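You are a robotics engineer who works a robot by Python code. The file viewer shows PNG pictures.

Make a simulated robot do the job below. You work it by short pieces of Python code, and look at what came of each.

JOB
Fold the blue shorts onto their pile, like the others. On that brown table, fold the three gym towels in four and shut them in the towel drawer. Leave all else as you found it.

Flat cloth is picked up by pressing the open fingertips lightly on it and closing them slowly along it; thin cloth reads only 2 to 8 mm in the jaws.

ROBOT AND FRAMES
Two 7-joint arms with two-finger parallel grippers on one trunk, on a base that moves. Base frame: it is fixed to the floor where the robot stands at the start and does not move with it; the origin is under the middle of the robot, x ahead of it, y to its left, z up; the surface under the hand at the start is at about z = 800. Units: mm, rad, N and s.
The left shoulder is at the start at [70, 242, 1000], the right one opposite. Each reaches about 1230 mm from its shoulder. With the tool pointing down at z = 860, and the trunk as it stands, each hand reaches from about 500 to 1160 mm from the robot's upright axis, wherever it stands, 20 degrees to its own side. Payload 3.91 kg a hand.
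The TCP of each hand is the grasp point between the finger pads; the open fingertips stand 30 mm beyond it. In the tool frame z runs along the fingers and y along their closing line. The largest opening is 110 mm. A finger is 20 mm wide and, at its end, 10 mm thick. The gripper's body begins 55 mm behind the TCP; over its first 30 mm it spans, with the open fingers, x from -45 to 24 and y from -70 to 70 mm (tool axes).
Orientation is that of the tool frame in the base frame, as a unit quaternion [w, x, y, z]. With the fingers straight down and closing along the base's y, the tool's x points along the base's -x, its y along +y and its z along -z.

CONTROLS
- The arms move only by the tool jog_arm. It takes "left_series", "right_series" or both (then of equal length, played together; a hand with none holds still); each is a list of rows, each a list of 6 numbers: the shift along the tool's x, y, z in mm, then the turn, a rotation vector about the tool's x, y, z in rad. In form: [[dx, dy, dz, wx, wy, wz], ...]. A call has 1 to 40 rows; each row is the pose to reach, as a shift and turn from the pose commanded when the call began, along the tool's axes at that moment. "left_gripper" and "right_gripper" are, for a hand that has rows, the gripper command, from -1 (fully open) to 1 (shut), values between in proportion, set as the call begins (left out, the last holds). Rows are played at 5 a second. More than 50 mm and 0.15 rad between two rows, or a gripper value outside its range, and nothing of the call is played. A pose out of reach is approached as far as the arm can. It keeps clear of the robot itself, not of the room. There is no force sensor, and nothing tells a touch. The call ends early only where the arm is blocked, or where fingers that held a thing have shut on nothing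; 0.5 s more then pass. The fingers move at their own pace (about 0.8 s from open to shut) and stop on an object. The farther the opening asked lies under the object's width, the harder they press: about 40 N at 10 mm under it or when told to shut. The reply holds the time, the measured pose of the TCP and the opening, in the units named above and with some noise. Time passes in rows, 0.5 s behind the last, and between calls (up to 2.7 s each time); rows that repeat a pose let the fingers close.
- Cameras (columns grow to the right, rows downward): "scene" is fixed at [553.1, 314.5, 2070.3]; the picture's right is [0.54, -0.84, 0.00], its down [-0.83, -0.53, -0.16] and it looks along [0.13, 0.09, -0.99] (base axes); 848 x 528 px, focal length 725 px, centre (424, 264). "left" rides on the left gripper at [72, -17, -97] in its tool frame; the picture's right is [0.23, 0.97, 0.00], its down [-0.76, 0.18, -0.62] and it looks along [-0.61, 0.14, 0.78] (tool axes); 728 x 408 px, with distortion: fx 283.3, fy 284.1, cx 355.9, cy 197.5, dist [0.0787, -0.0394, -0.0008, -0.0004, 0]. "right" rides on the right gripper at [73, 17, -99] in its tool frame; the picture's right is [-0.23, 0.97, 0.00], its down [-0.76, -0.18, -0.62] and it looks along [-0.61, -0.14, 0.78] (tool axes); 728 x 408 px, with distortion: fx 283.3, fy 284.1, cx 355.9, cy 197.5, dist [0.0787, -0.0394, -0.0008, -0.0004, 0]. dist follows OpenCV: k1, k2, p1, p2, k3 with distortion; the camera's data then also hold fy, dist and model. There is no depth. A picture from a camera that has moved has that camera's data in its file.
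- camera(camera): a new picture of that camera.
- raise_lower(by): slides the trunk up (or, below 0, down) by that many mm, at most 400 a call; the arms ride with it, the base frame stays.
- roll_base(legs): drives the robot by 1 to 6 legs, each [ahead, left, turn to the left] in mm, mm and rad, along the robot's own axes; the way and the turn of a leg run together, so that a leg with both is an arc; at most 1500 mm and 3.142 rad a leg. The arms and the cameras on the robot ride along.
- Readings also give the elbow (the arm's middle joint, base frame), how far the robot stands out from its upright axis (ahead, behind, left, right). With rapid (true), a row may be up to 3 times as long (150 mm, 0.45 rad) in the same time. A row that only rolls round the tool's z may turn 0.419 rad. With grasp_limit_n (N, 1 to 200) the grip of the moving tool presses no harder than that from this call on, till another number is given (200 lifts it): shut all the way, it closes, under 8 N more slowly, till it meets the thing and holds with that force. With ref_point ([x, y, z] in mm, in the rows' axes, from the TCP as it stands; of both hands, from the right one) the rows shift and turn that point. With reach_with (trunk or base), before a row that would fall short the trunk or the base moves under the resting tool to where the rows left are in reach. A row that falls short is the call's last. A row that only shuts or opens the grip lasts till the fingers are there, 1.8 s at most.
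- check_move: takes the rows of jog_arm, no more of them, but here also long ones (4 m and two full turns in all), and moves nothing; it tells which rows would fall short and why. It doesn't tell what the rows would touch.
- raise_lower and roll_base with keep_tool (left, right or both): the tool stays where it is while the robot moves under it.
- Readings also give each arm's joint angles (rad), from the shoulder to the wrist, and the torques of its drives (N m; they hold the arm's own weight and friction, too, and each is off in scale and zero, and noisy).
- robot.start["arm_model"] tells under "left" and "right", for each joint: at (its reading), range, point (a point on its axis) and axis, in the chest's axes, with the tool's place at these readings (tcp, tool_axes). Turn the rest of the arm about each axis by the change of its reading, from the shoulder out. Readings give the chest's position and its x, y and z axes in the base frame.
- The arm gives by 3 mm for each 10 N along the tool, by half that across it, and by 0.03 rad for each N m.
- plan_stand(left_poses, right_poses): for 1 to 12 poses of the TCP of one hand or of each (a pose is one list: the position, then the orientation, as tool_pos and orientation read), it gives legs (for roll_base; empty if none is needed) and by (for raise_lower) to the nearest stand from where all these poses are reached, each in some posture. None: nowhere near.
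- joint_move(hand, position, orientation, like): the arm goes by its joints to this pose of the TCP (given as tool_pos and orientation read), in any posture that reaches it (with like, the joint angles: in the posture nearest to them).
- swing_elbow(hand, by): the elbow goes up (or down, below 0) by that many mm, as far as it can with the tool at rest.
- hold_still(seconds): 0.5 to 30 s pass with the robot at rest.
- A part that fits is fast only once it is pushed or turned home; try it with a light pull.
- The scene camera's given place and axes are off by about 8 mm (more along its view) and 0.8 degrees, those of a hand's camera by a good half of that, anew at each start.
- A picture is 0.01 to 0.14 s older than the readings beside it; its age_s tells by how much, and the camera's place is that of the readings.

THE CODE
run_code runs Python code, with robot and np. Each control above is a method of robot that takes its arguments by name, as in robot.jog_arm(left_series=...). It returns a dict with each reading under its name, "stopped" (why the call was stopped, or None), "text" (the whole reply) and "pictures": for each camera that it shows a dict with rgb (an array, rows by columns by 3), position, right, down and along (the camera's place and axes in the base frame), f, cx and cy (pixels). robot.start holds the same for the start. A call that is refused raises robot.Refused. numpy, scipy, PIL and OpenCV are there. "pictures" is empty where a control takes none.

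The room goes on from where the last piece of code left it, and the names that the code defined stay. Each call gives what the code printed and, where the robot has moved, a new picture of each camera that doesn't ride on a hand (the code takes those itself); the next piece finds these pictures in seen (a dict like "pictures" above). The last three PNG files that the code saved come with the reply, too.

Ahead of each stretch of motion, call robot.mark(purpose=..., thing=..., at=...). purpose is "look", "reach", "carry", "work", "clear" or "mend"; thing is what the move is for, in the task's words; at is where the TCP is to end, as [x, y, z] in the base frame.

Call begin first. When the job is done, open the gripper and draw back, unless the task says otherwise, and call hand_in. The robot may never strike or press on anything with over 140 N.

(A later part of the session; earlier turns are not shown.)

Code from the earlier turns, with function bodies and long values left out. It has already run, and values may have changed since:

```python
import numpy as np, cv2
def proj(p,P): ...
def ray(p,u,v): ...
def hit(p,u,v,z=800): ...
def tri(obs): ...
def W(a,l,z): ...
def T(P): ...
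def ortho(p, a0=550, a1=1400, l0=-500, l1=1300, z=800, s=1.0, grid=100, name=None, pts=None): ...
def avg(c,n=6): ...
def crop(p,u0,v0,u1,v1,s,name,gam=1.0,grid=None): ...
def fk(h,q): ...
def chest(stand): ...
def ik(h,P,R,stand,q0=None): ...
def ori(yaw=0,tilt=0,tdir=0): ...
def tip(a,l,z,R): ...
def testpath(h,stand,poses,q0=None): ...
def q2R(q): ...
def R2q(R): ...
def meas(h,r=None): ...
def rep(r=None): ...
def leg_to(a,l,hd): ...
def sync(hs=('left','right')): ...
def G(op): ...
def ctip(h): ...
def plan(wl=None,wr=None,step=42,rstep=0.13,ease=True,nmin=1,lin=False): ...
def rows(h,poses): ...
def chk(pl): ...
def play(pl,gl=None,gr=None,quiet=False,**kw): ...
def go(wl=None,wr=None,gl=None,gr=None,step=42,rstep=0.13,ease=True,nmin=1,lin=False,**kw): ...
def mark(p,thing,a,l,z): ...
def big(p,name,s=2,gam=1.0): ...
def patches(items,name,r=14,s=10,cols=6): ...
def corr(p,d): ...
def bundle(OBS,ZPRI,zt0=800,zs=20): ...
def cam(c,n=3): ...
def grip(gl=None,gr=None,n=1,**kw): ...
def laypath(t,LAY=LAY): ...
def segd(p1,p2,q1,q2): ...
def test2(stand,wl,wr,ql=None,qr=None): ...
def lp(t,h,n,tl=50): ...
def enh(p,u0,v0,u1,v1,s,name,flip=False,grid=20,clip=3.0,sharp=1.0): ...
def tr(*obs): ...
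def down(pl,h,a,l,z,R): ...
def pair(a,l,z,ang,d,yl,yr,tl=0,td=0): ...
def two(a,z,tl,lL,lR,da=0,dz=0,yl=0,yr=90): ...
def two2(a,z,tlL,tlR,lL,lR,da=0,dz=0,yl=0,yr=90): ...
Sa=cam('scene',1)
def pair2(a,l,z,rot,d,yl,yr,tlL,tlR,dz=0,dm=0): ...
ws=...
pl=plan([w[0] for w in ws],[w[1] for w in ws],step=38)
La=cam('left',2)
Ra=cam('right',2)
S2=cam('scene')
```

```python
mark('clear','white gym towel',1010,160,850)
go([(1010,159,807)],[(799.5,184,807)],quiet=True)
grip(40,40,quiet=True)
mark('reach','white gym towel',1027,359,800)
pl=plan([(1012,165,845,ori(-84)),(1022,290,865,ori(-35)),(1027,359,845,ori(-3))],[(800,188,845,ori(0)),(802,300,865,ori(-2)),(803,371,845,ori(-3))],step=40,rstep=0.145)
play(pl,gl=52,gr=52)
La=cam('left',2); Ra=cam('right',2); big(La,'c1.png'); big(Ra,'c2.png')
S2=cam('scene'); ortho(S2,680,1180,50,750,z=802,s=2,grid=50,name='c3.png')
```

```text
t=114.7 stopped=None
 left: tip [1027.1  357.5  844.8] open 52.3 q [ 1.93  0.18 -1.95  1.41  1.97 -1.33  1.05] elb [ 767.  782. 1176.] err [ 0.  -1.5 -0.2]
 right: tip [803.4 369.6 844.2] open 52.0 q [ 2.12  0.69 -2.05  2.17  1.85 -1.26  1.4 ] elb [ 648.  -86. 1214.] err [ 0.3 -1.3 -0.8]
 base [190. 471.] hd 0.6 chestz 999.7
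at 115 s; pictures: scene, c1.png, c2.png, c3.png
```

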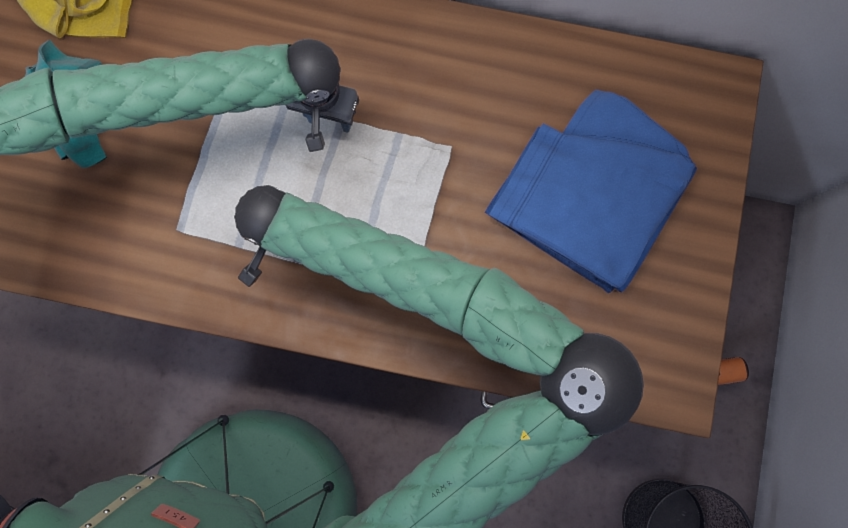

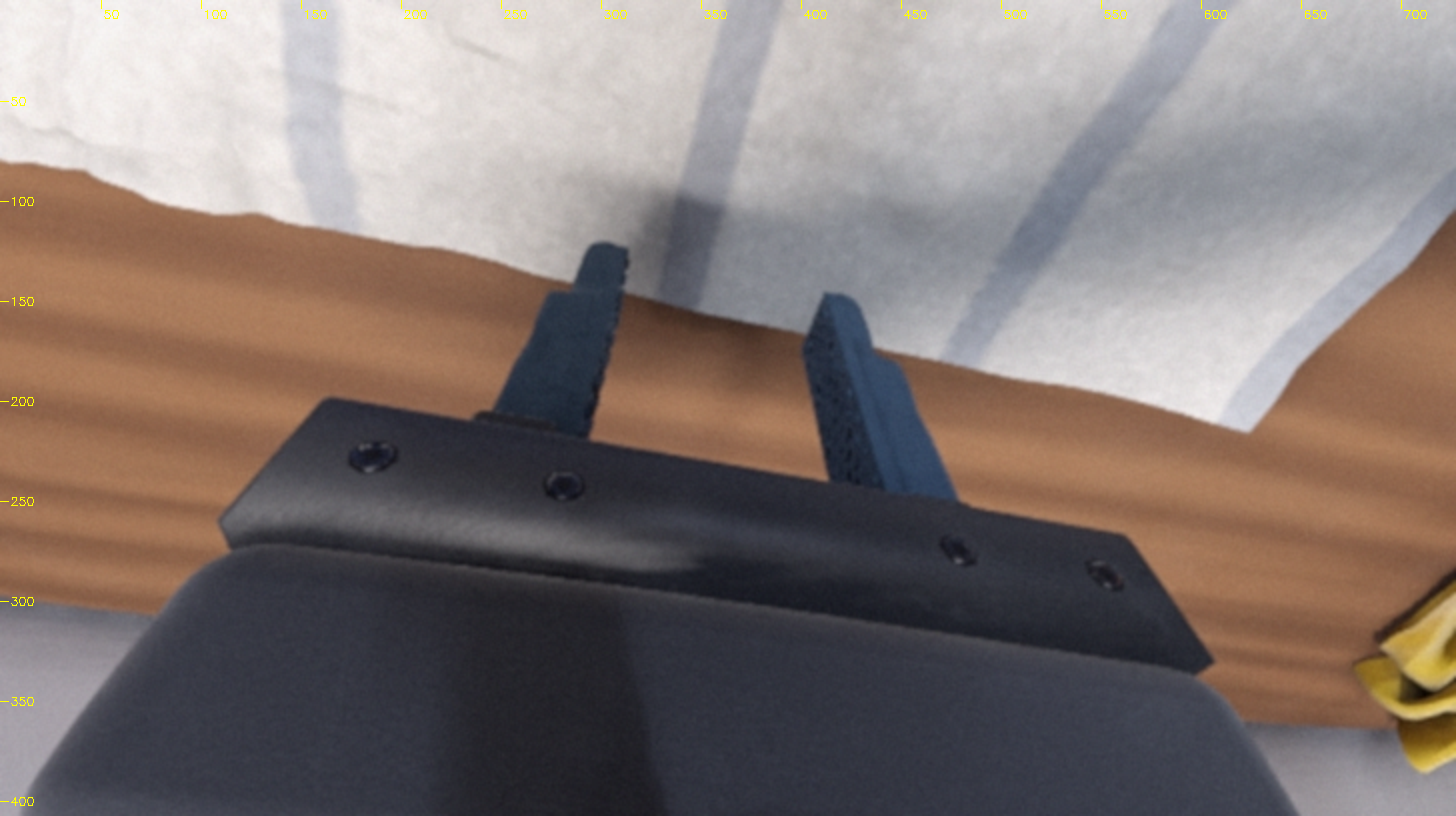

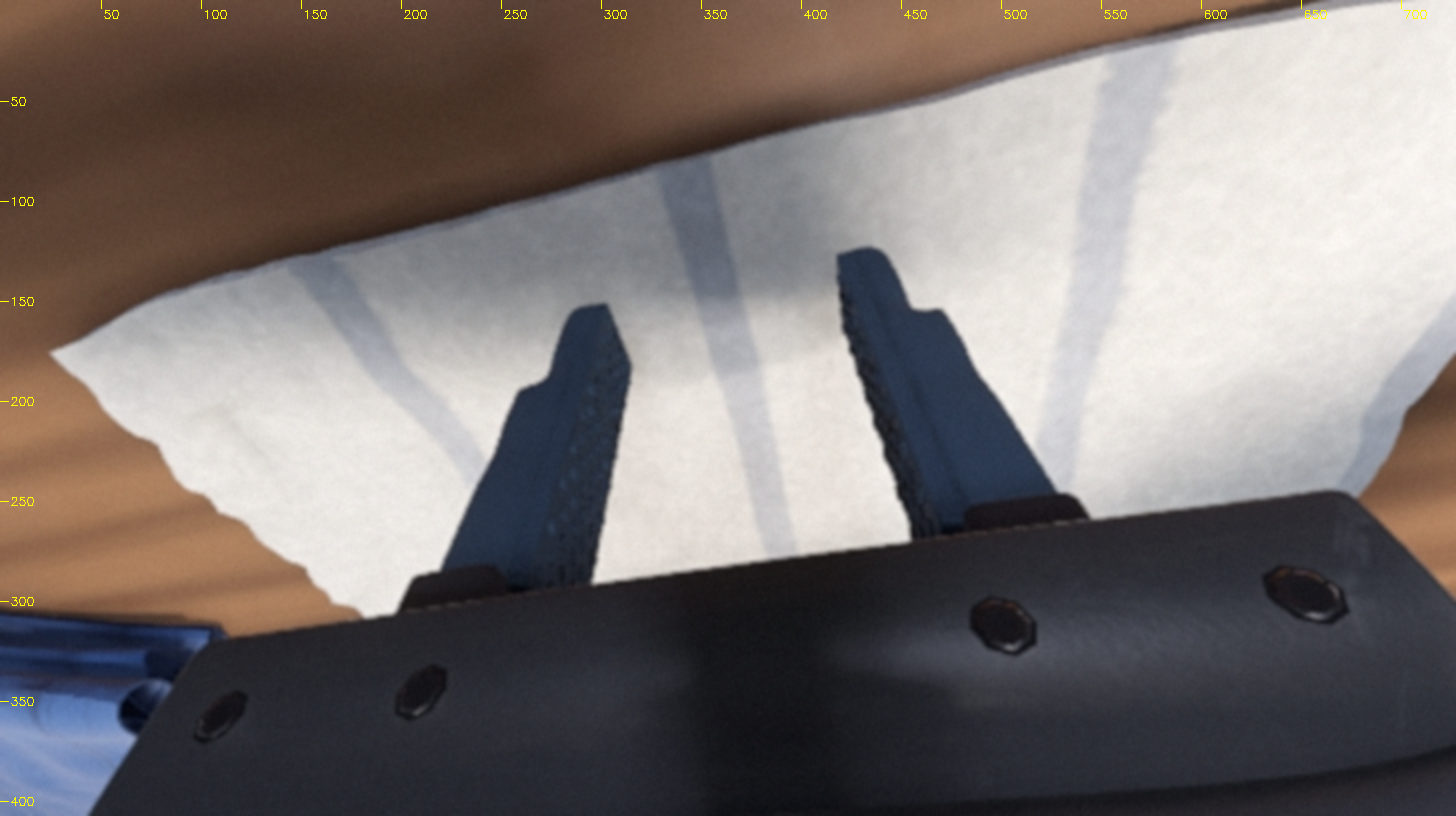

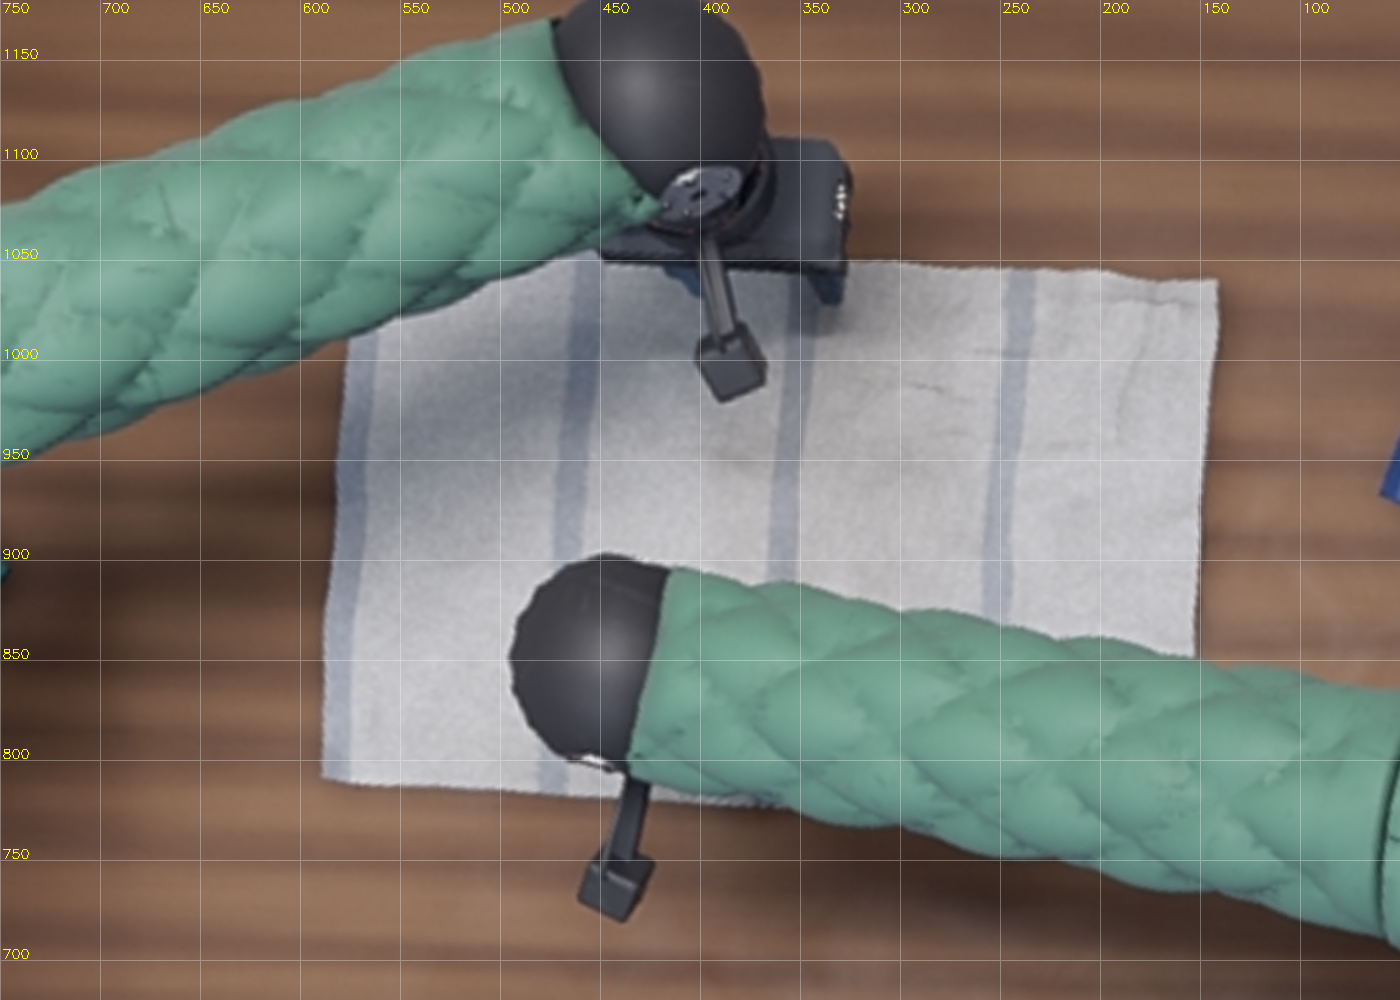

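```python
def touch(L=None,R=None,z=799.5,z1=None,**kw):
    """L,R: (a,l,Rot); straight down to press"""
    z1=z1 or z+11
    pl=plan([(L[0],L[1],z1,L[2])] if L else None,[(R[0],R[1],z1,R[2])] if R else None,step=30,ease=False)
    if L: down(pl,'left',L[0],L[1],z,L[2])
    if R: down(pl,'right',R[0],R[1],z,R[2])
    return play(pl,**kw)
touch((1027,360,ori(-3)),(803,372,ori(-3)),z=800)
mark('work','white gym towel',1020,530,1030)
r=grip(0,0,grasp_limit_n=30)
if min(r['left_opening'],r['right_opening'])>2:
    pl=plan([(1025,372,890,ori(-2)),(1022,450,1000,ori(0)),(1020,530,1030,ori(0))],[(802,380,890,ori(-2)),(799,452,1000,ori(0)),(797,530,1030,ori(0))],step=36)
    play(pl)
    La=cam('left',1); Ra=cam('right',1); big(La,'c1.png'); big(Ra,'c2.png')
```

```text
t=115.7 stopped=None
 left: tip [1027.2  359.   802.6] open 52.3 q [ 1.88  0.18 -1.96  1.42  1.92 -1.29  1.07] elb [ 774.  783. 1152.] err [ 0.1 -0.9  2.6]
 right: tip [803.5 371.4 803.3] open 52.0 q [ 2.07  0.68 -2.08  2.17  1.78 -1.22  1.43] elb [ 663.  -80. 1197.] err [ 0.3 -0.5  3.3]
 base [190. 471.] hd 0.6 chestz 1001.1
t=117.8 stopped=None
 left: tip [1026.9  358.3  802.5] open 4.4 q [ 1.88  0.18 -1.96  1.42  1.92 -1.3   1.07] elb [ 774.  782. 1151.] err [-0.2 -1.6  2.5]
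 right: tip [803.5 372.1 803.3] open 3.9 q [ 2.06  0.68 -2.08  2.17  1.78 -1.21  1.42] elb [ 662.  -82. 1195.] err [ 0.5 -0.1  3.3]
 base [190. 471.] hd 0.6 chestz 1000.7
t=121.0 stopped=None
 left: tip [1019.8  529.7 1030.3] open 4.2 q [ 2.12  0.44 -1.9   1.5   2.06 -1.54  0.95] elb [ 690.  918. 1255.] err [-0.3 -0.3  0.3]
 right: tip [ 796.6  530.3 1029.4] open 3.9 q [ 2.25  0.42 -1.83  1.93  2.16 -1.41  1.4 ] elb [ 665.   46. 1314.] err [-0.5  0.2 -0.6]
 base [190. 471.] hd 0.6 chestz 1000.2
at 122 s; pictures: scene, c1.png, c2.png
```

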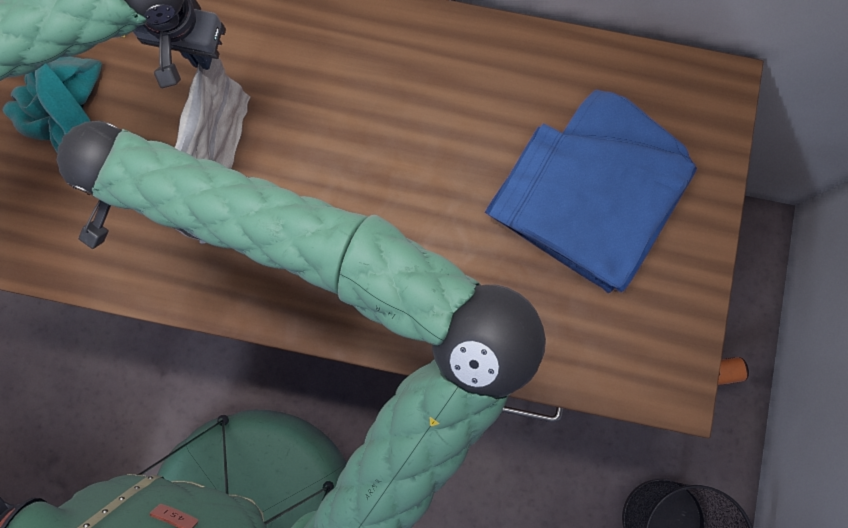

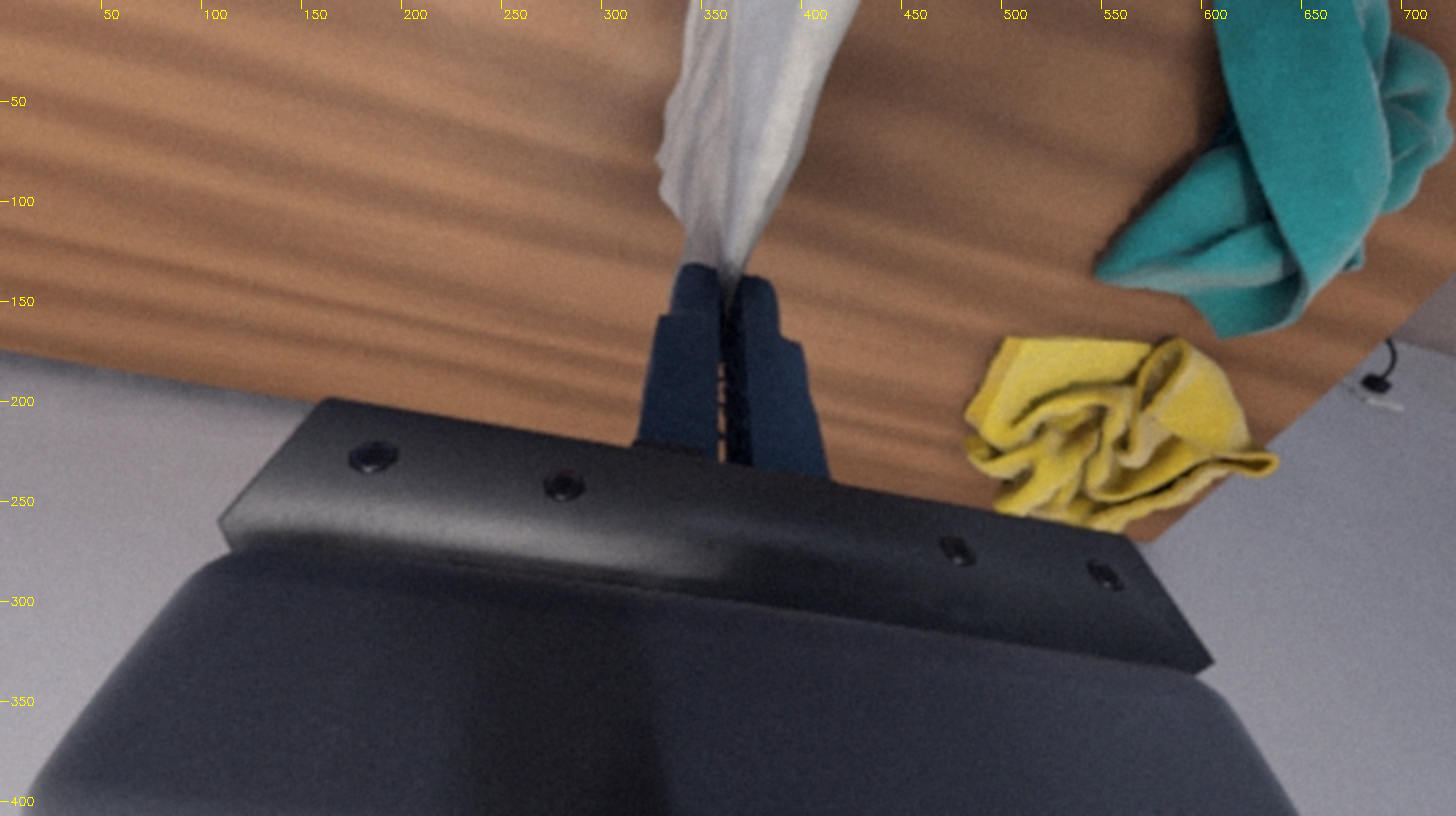

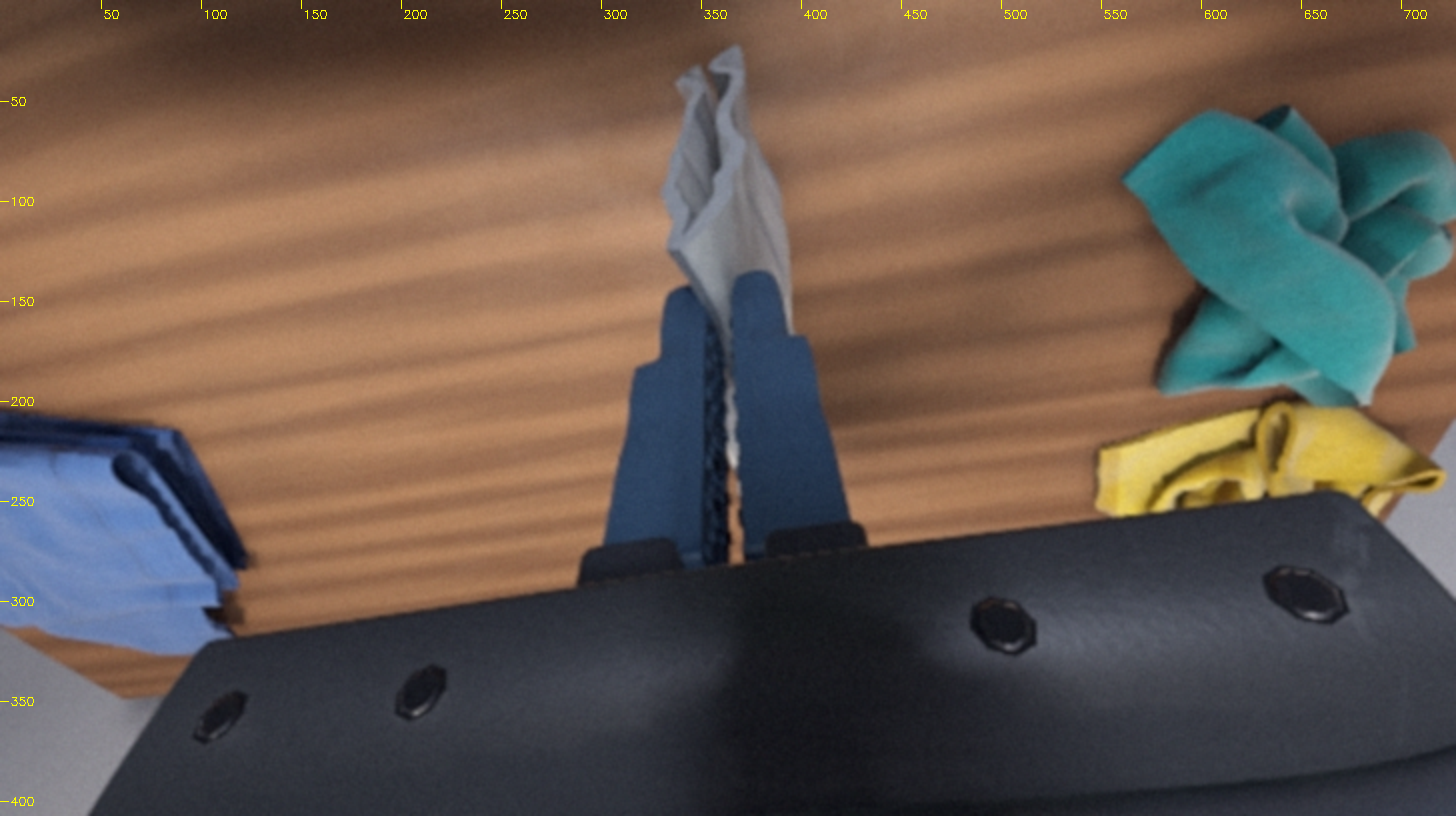

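```python
TEAL=[La,Ra]
LY=[(505,998,0,0),(405,925,8,12),(325,865,20,26),(275,832,30,38),(255,818,35,45)]
pl=plan([(1020,l,z,ori(0,t1,90)) for l,z,t1,t2 in LY],[(797,l,z+(1 if z<820 else 0),ori(0,t2,90)) for l,z,t1,t2 in LY],step=32); r=chk(pl)
if 'every row' in r['text']:
    mark('work','white gym towel',1020,255,818)
    play(pl)
    La=cam('left',1); Ra=cam('right',1); big(La,'c1.png'); big(Ra,'c2.png')
    S2=cam('scene'); ortho(S2,680,1180,50,750,z=805,s=2,grid=50,name='c3.png')
```

```text
every row is in reach
t=127.4 stopped=None
 left: tip [1020.2  253.9  817.5] open 4.2 q [ 1.9  -0.28 -2.14  0.99  1.93 -1.77  1.08] elb [ 748.  538. 1147.] err [ 0.1 -1.  -0.5]
 right: tip [797.4 254.2 818.1] open 3.9 q [ 1.82  1.26 -1.9   2.2   2.15 -0.87  0.69] elb [ 464. -272. 1039.] err [ 0.5 -0.7 -0.8]
 base [190. 471.] hd 0.6 chestz 1000.0
at 128 s; pictures: scene, c1.png, c2.png, c3.png
```

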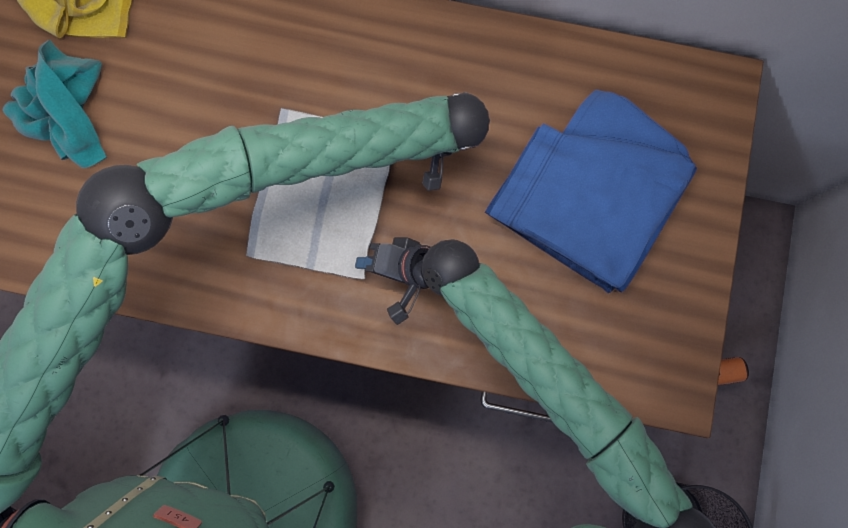

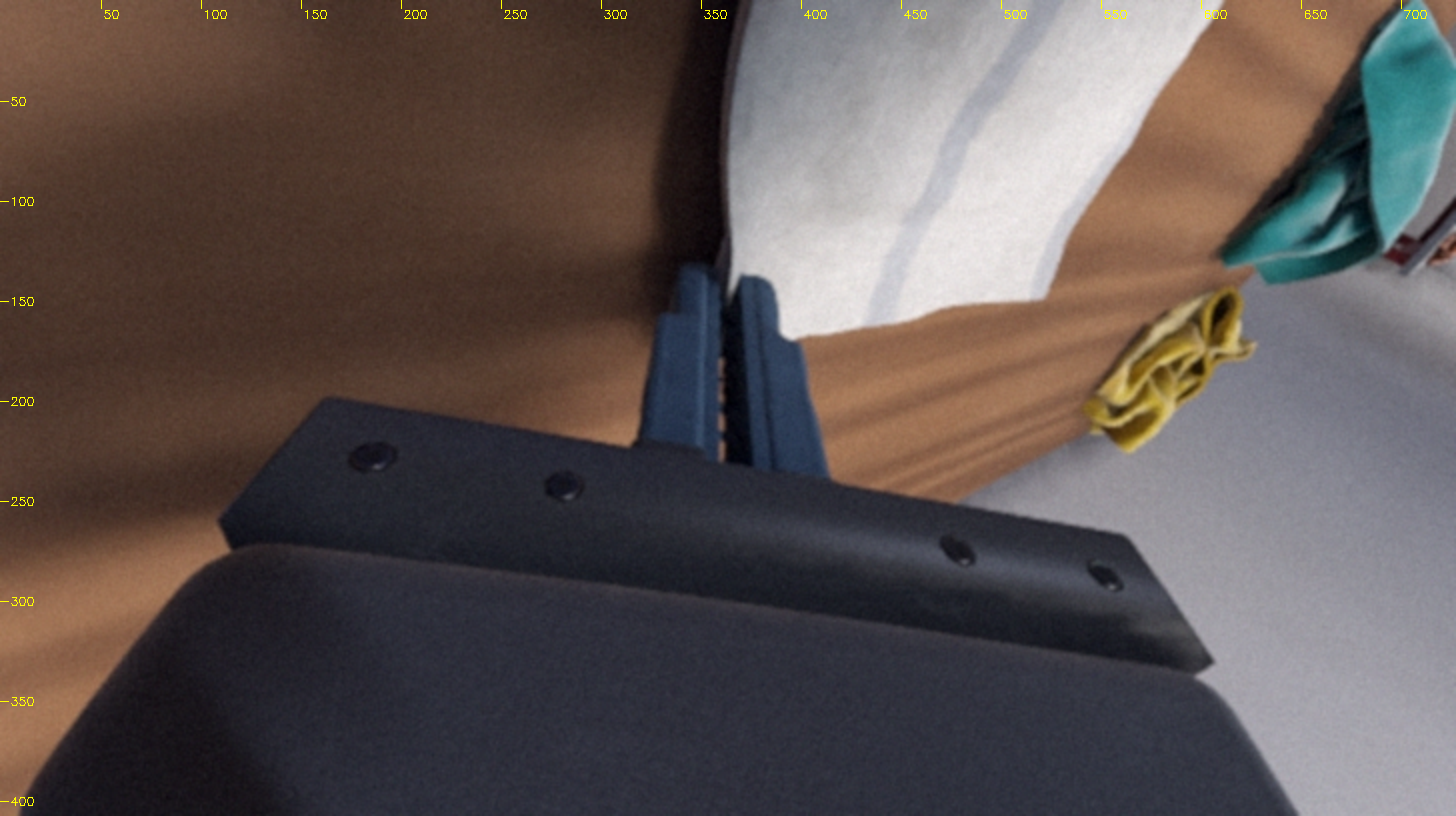

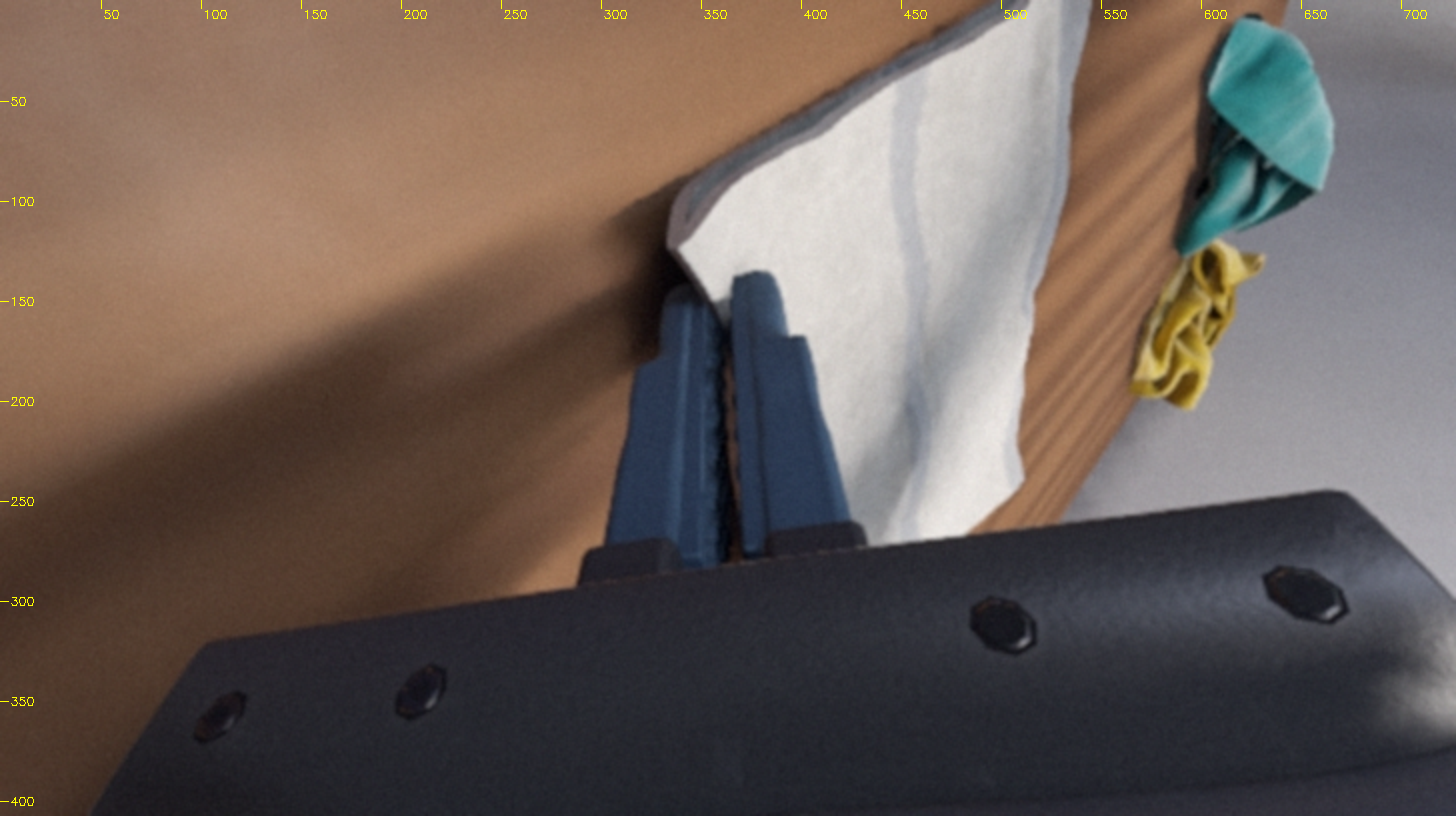

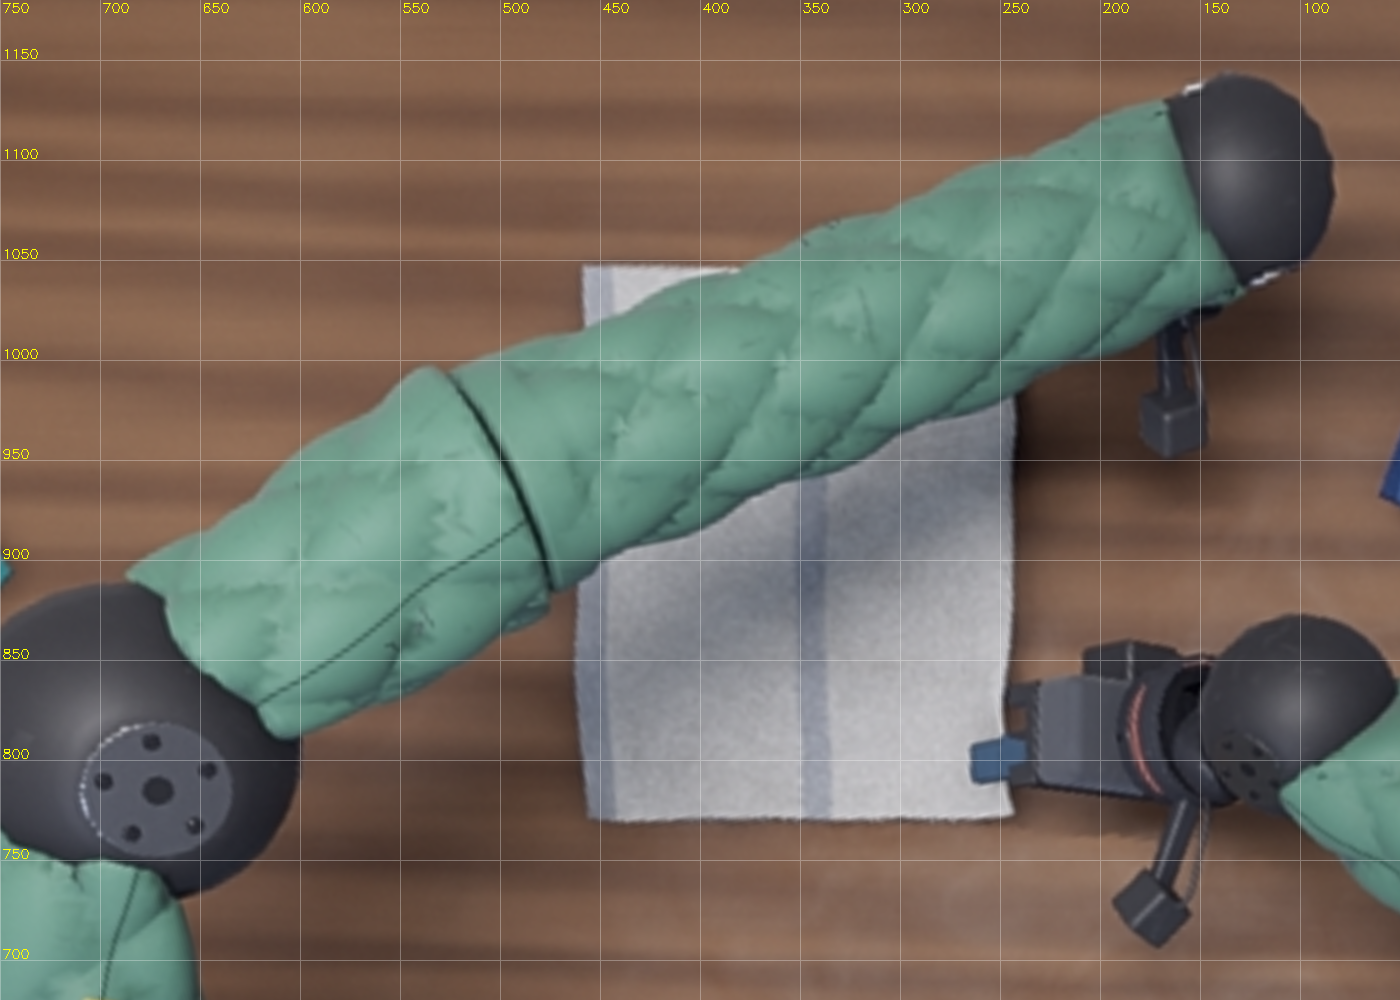

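```python
mark('clear','white gym towel',1020,225,850)
grip(20,20,quiet=True)
mark('reach','white gym towel',908,435,800)
pl=plan([(1020,232,836,ori(0,33,90)),(1010,260,880,ori(-15,15,90)),(960,400,880,ori(-65)),(908,434,845,ori(-90))],
        [(797,230,834,ori(0,43,90)),(800,205,870,ori(15,25,90)),(850,235,875,ori(60,5,90)),(908,269,845,ori(90))],step=40,rstep=0.145); r=chk(pl)
if 'every row' in r['text']:
    play(pl,gl=20,gr=20) if False else None
    p1={h:p[:3] for h,p in pl.items()}; p2={h:p[3:] for h,p in pl.items()}
    play(p1,quiet=True); play(p2,gl=56,gr=56)
    La=cam('left',2); Ra=cam('right',2)
    ortho(La,740,1080,200,500,z=806,s=3,grid=20,name='c1.png'); ortho(Ra,740,1080,200,500,z=806,s=3,grid=20,name='c2.png')
```

```text
every row is in reach
t=134.5 stopped=None
 left: tip [908.9 433.7 844.9] open 56.2 q [ 1.88  0.42 -1.81  1.81  1.81 -1.4  -0.24] elb [ 743.  906. 1148.] err [ 0.8 -0.3 -0.1]
 right: tip [907.9 268.9 844.6] open 55.9 q [ 1.93  0.85 -1.88  1.96  1.76 -1.45 -0.49] elb [ 630. -150. 1125.] err [-0.1 -0.  -0.4]
 base [190. 471.] hd 0.6 chestz 1000.4
at 135 s; pictures: scene, c1.png, c2.png
```

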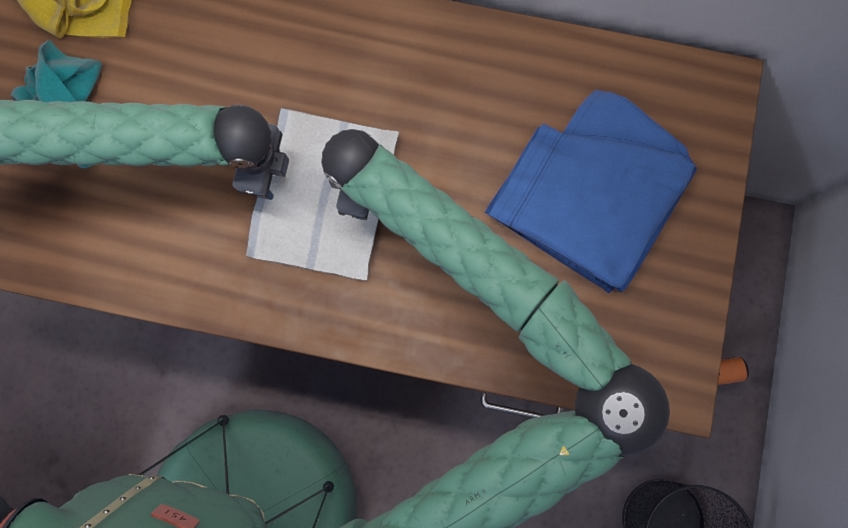

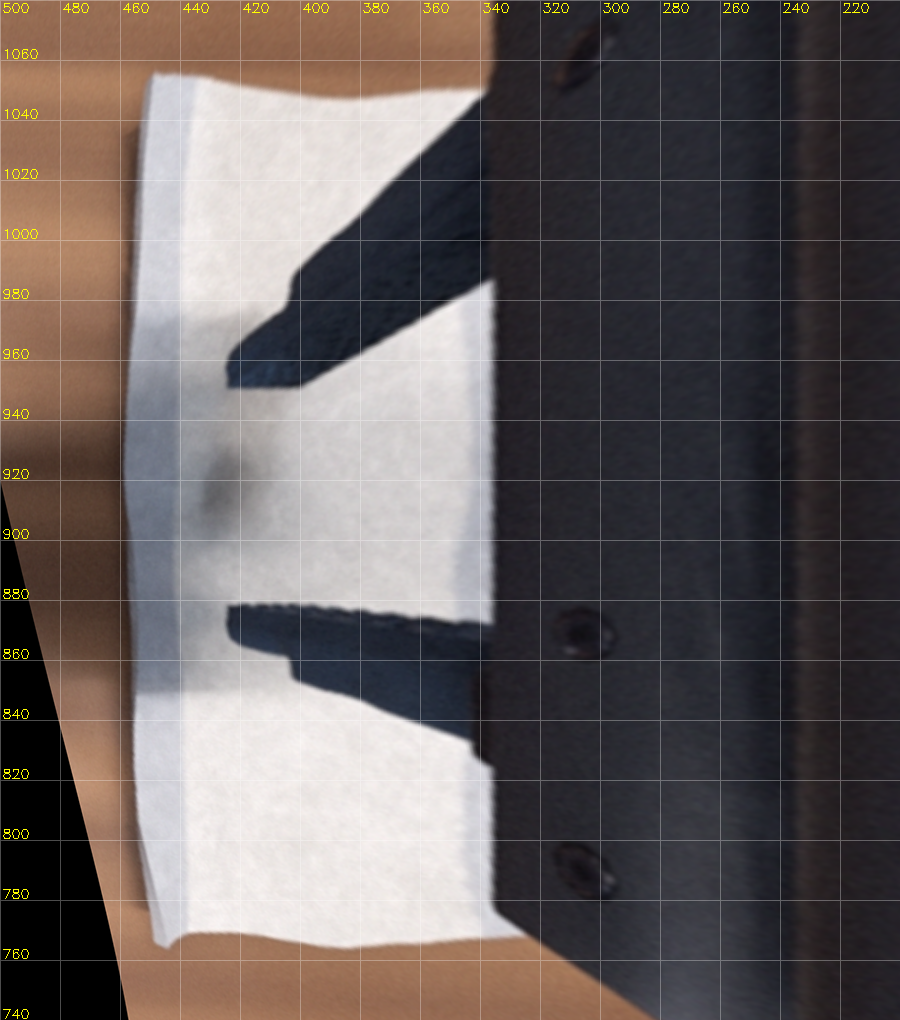

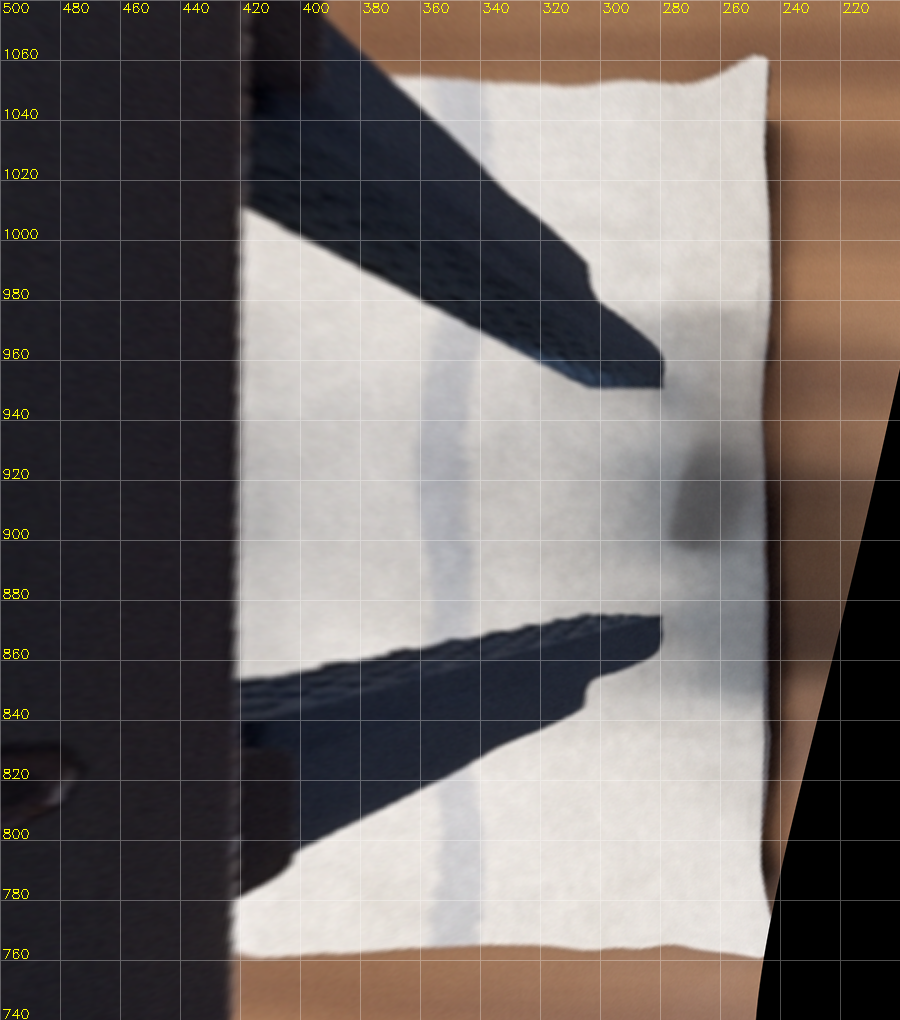

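```python
touch((908,433,ori(-90)),(908,270,ori(90)),z=803)
mark('work','white gym towel',900,420,975)
r=grip(0,0,grasp_limit_n=30)
if min(r['left_opening'],r['right_opening'])>5:
    go([(908,433,880),(890,400,965)],[(908,270,880),(890,237,965)],step=34)
    La=cam('left',1); Ra=cam('right',1); big(La,'c1.png'); big(Ra,'c2.png')
    def side(a,l,z,tl,d=163): return (a,l+d/2,z,ori(-90,tl,0)),(a,l-d/2,z,ori(90,tl,0))
    ws=[side(835,50,975,0),side(800,-225,960,5),side(790,-240,922,10),side(720,-240,868,25),side(660,-240,830,38),side(622,-240,817,45)]
    pl=plan([w[0] for w in ws],[w[1] for w in ws],step=40); print(len(pl['left'])); r=chk(pl)
```

```text
t=135.5 stopped=None
 left: tip [908.8 433.  805.8] open 55.9 q [ 1.84  0.41 -1.84  1.81  1.77 -1.35 -0.23] elb [ 749.  903. 1130.] err [0.6 0.  2.8]
 right: tip [908.  270.2 806.2] open 55.6 q [ 1.88  0.85 -1.89  1.97  1.71 -1.41 -0.48] elb [ 637. -149. 1106.] err [-0.   0.2  3.2]
 base [190. 471.] hd 0.6 chestz 1000.9
t=137.8 stopped=None
 left: tip [908.6 432.5 805.9] open 11.4 q [ 1.84  0.41 -1.84  1.82  1.77 -1.35 -0.23] elb [ 749.  903. 1129.] err [ 0.4 -0.4  2.9]
 right: tip [908.5 270.5 806.5] open 9.6 q [ 1.89  0.84 -1.91  1.97  1.72 -1.4  -0.48] elb [ 636. -148. 1111.] err [0.4 0.4 3.5]
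 base [190. 471.] hd 0.6 chestz 999.9
t=140.8 stopped=None
 left: tip [890.7 399.4 964.9] open 10.9 q [ 2.    0.37 -1.72  1.76  1.95 -1.5  -0.23] elb [ 730.  880. 1211.] err [ 0.6 -0.5 -0.1]
 right: tip [889.2 237.1 964.1] open 9.6 q [ 2.06  0.9  -1.81  1.95  1.9  -1.6  -0.54] elb [ 590. -170. 1164.] err [-0.7 -0.1 -0.9]
 base [190. 471.] hd 0.6 chestz 1000.6
22
left hand would fall short: row 12, 13, 14, 15, 16, 17, 18, 19, 20, 21, 22 (row 12: the arm would meet the robot's body; short by 38.0 mm and 0.017 rad; no clear posture reaches the last pose from here; it does with the base -212.0 mm ahead and -212.0 to the left; with reach_with the robot looks for a place from which the rows are in reach)
at 143 s; pictures: scene, c1.png, c2.png
```

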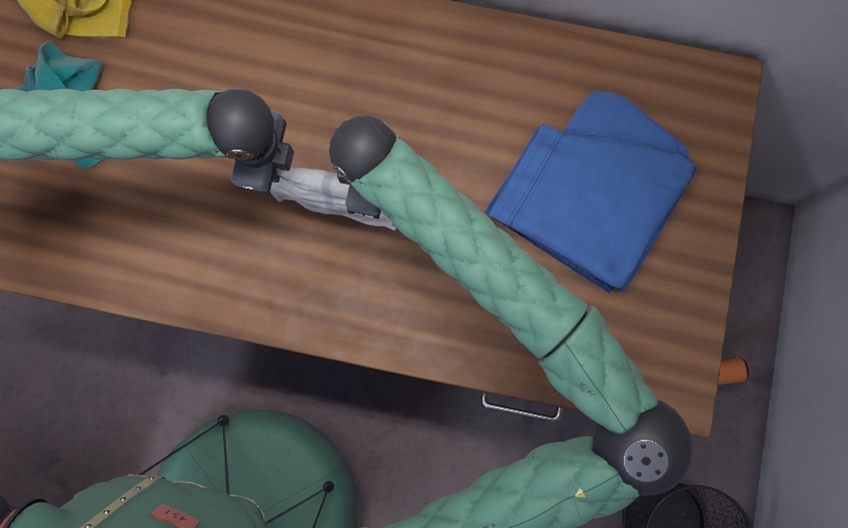

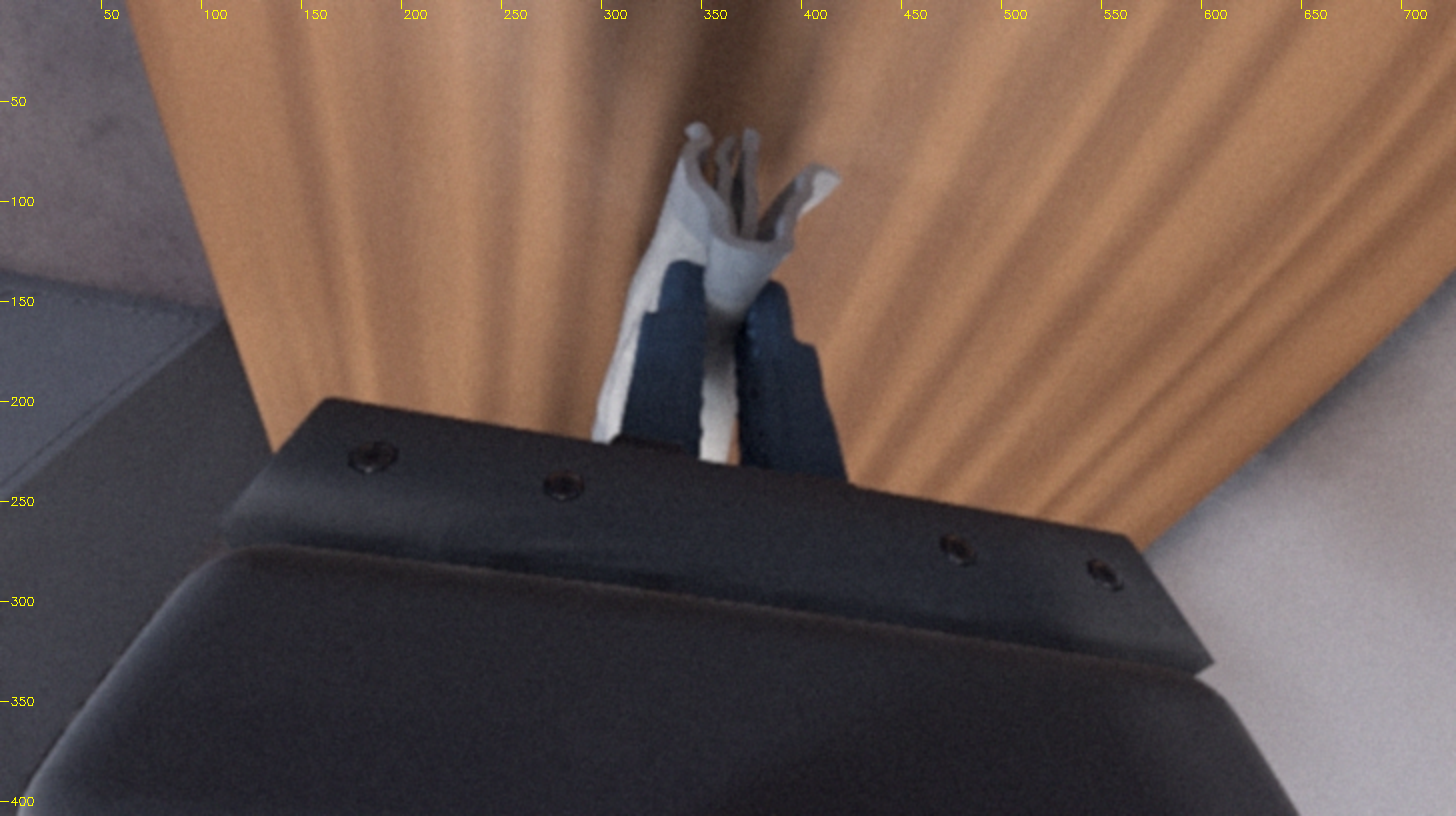

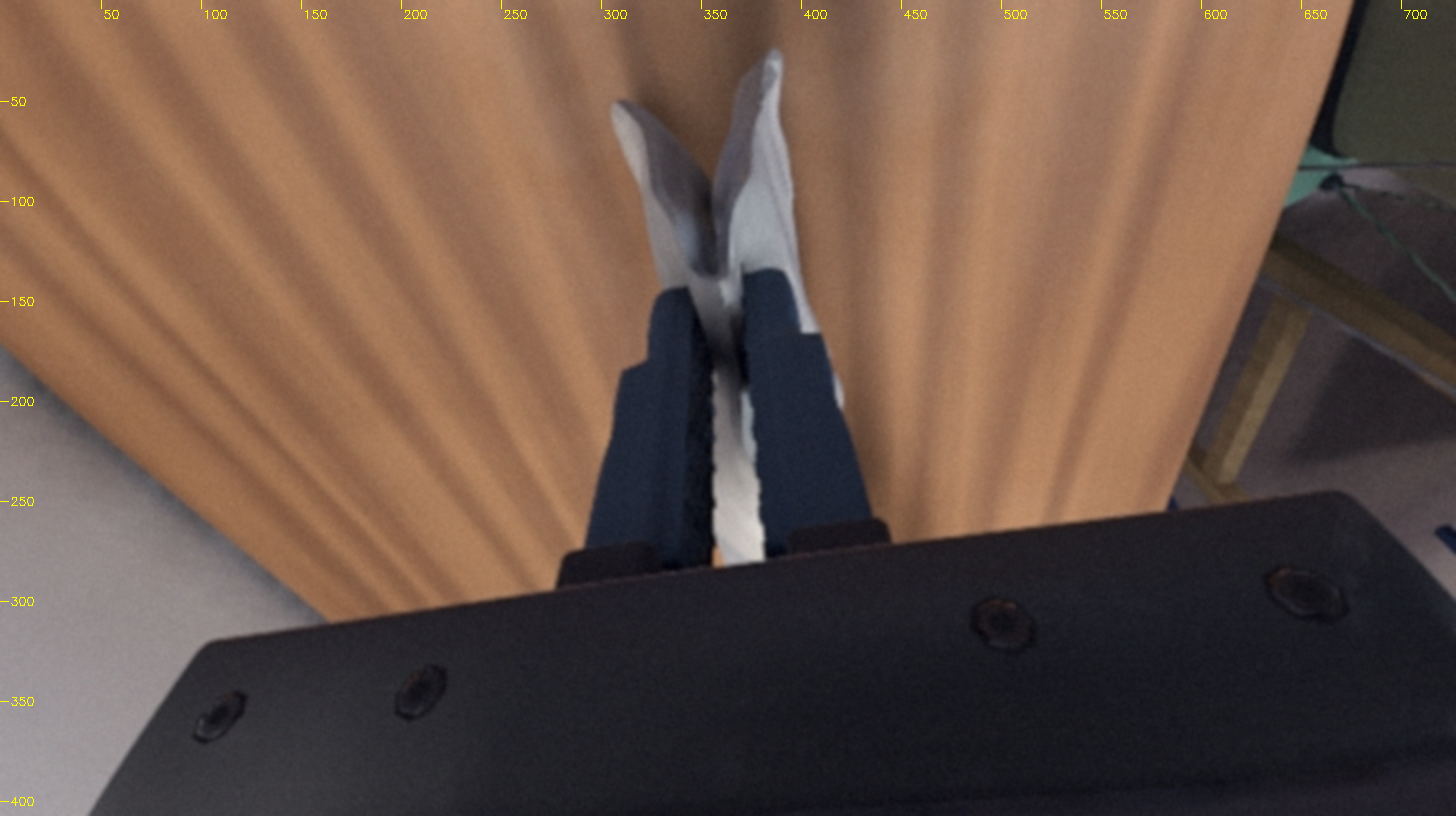

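```python
def side(a,l,z,tl,d=163,yaw=0): 
    e=np.array([-np.sin(np.radians(yaw)),np.cos(np.radians(yaw))])*d/2
    return (a+e[0],l+e[1],z,ori(-90+yaw,tl,yaw)),(a-e[0],l-e[1],z,ori(90+yaw,tl,yaw))
for lc in (-100,-40,30,120,230):
  for tl in (20,35):
    ws=[side(820,lc+20,960,0),side(790,lc,922,5),side(720,lc,868,tl*0.5),side(660,lc,830,tl*0.85),side(622,lc,817,tl)]
    pl=plan([w[0] for w in ws],[w[1] for w in ws],step=40)
    r=robot.check_move(**{h+'_series':rows(h,p[:40]) for h,p in pl.items()}); print(lc,tl,len(pl['left']),r['text'][:200].replace('\n',' | '))
```

```text
-100 20 18 left hand would fall short: row 16, 17, 18 (row 16: the arm would meet the robot's body; short by 39.0 mm and 0.07 rad; no clear posture reaches the last pose from here; it does with the base -71.0 mm
-100 35 18 left hand would fall short: row 15, 16, 17, 18 (row 15: the arm would meet the robot's body; short by 30.0 mm and 0.07 rad; no clear posture reaches the last pose from here; it does with the base -71.
-40 20 17 every row is in reach
-40 35 17 left hand would fall short: row 17 (row 17: the arm would meet the robot's body; short by 10.0 mm and 0.017 rad; the last pose is in reach with the trunk moved by 100.0 mm; with reach_with the robot l
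30 20 15 every row is in reach
30 35 15 right hand would fall short: row 14, 15 (row 14: joint 4 at its end (1 is at the shoulder); short by 17.0 mm and 0.035 rad; the last pose is in reach with the trunk moved by 150.0 mm; with reach_with 
120 20 13 right hand would fall short: row 12, 13 (row 12: joint 4 at its end (1 is at the shoulder); short by 33.0 mm and 0.052 rad; the last pose is in reach with the trunk moved by -200.0 mm; with reach_with
120 35 13 right hand would fall short: row 11, 12, 13 (row 11: joint 4 at its end (1 is at the shoulder); short by 27.0 mm and 0.07 rad; the last pose is in reach with the trunk moved by -300.0 mm; with reach_w
230 20 11 right hand would fall short: row 9, 10, 11 (row 9: joint 4 at its end (1 is at the shoulder); short by 31.0 mm and 0.052 rad; the last pose is in reach with the trunk moved by -250.0 mm; with reach_wi
230 35 11 right hand would fall short: row 8, 9, 10, 11 (row 8: joint 4 at its end (1 is at the shoulder); short by 22.0 mm and 0.052 rad; the last pose is in reach with the trunk moved by -350.0 mm; with reach
at 143 s; pictures: scene
```

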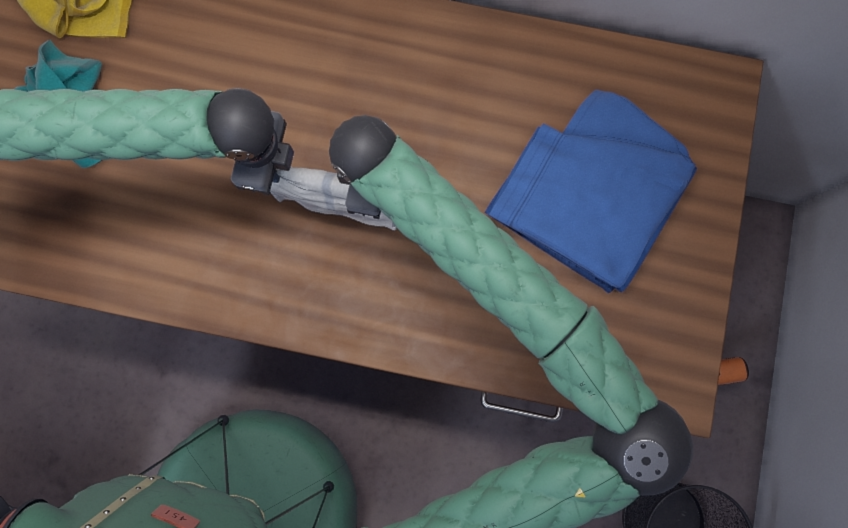

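```python
lc=-30
ws=[side(825,lc+30,960,0),side(790,lc,924,5),side(720,lc,870,14),side(660,lc,832,23),side(624,lc,818,28)]
pl=plan([w[0] for w in ws],[w[1] for w in ws],step=36); r=chk(pl)
if 'every row' in r['text']:
    mark('work','white gym towel',624,lc+81,818)
    play(pl)
    La=cam('left',1); Ra=cam('right',1); big(La,'c1.png'); big(Ra,'c2.png')
```

```text
every row is in reach
t=148.7 stopped=None
 left: tip [623.9  51.  818. ] open 11.2 q [ 1.9  -0.37 -1.7   1.8   1.4  -1.53  0.6 ] elb [ 727.  490. 1156.] err [-0.  -0.5  0. ]
 right: tip [ 623.4 -111.8  817.3] open 8.8 q [ 2.1   2.1  -1.87  2.46  1.34 -1.42 -1.19] elb [  62. -257.  869.] err [-0.6 -0.3 -0.7]
 base [190. 471.] hd 0.6 chestz 1000.6
at 149 s; pictures: scene, c1.png, c2.png
```

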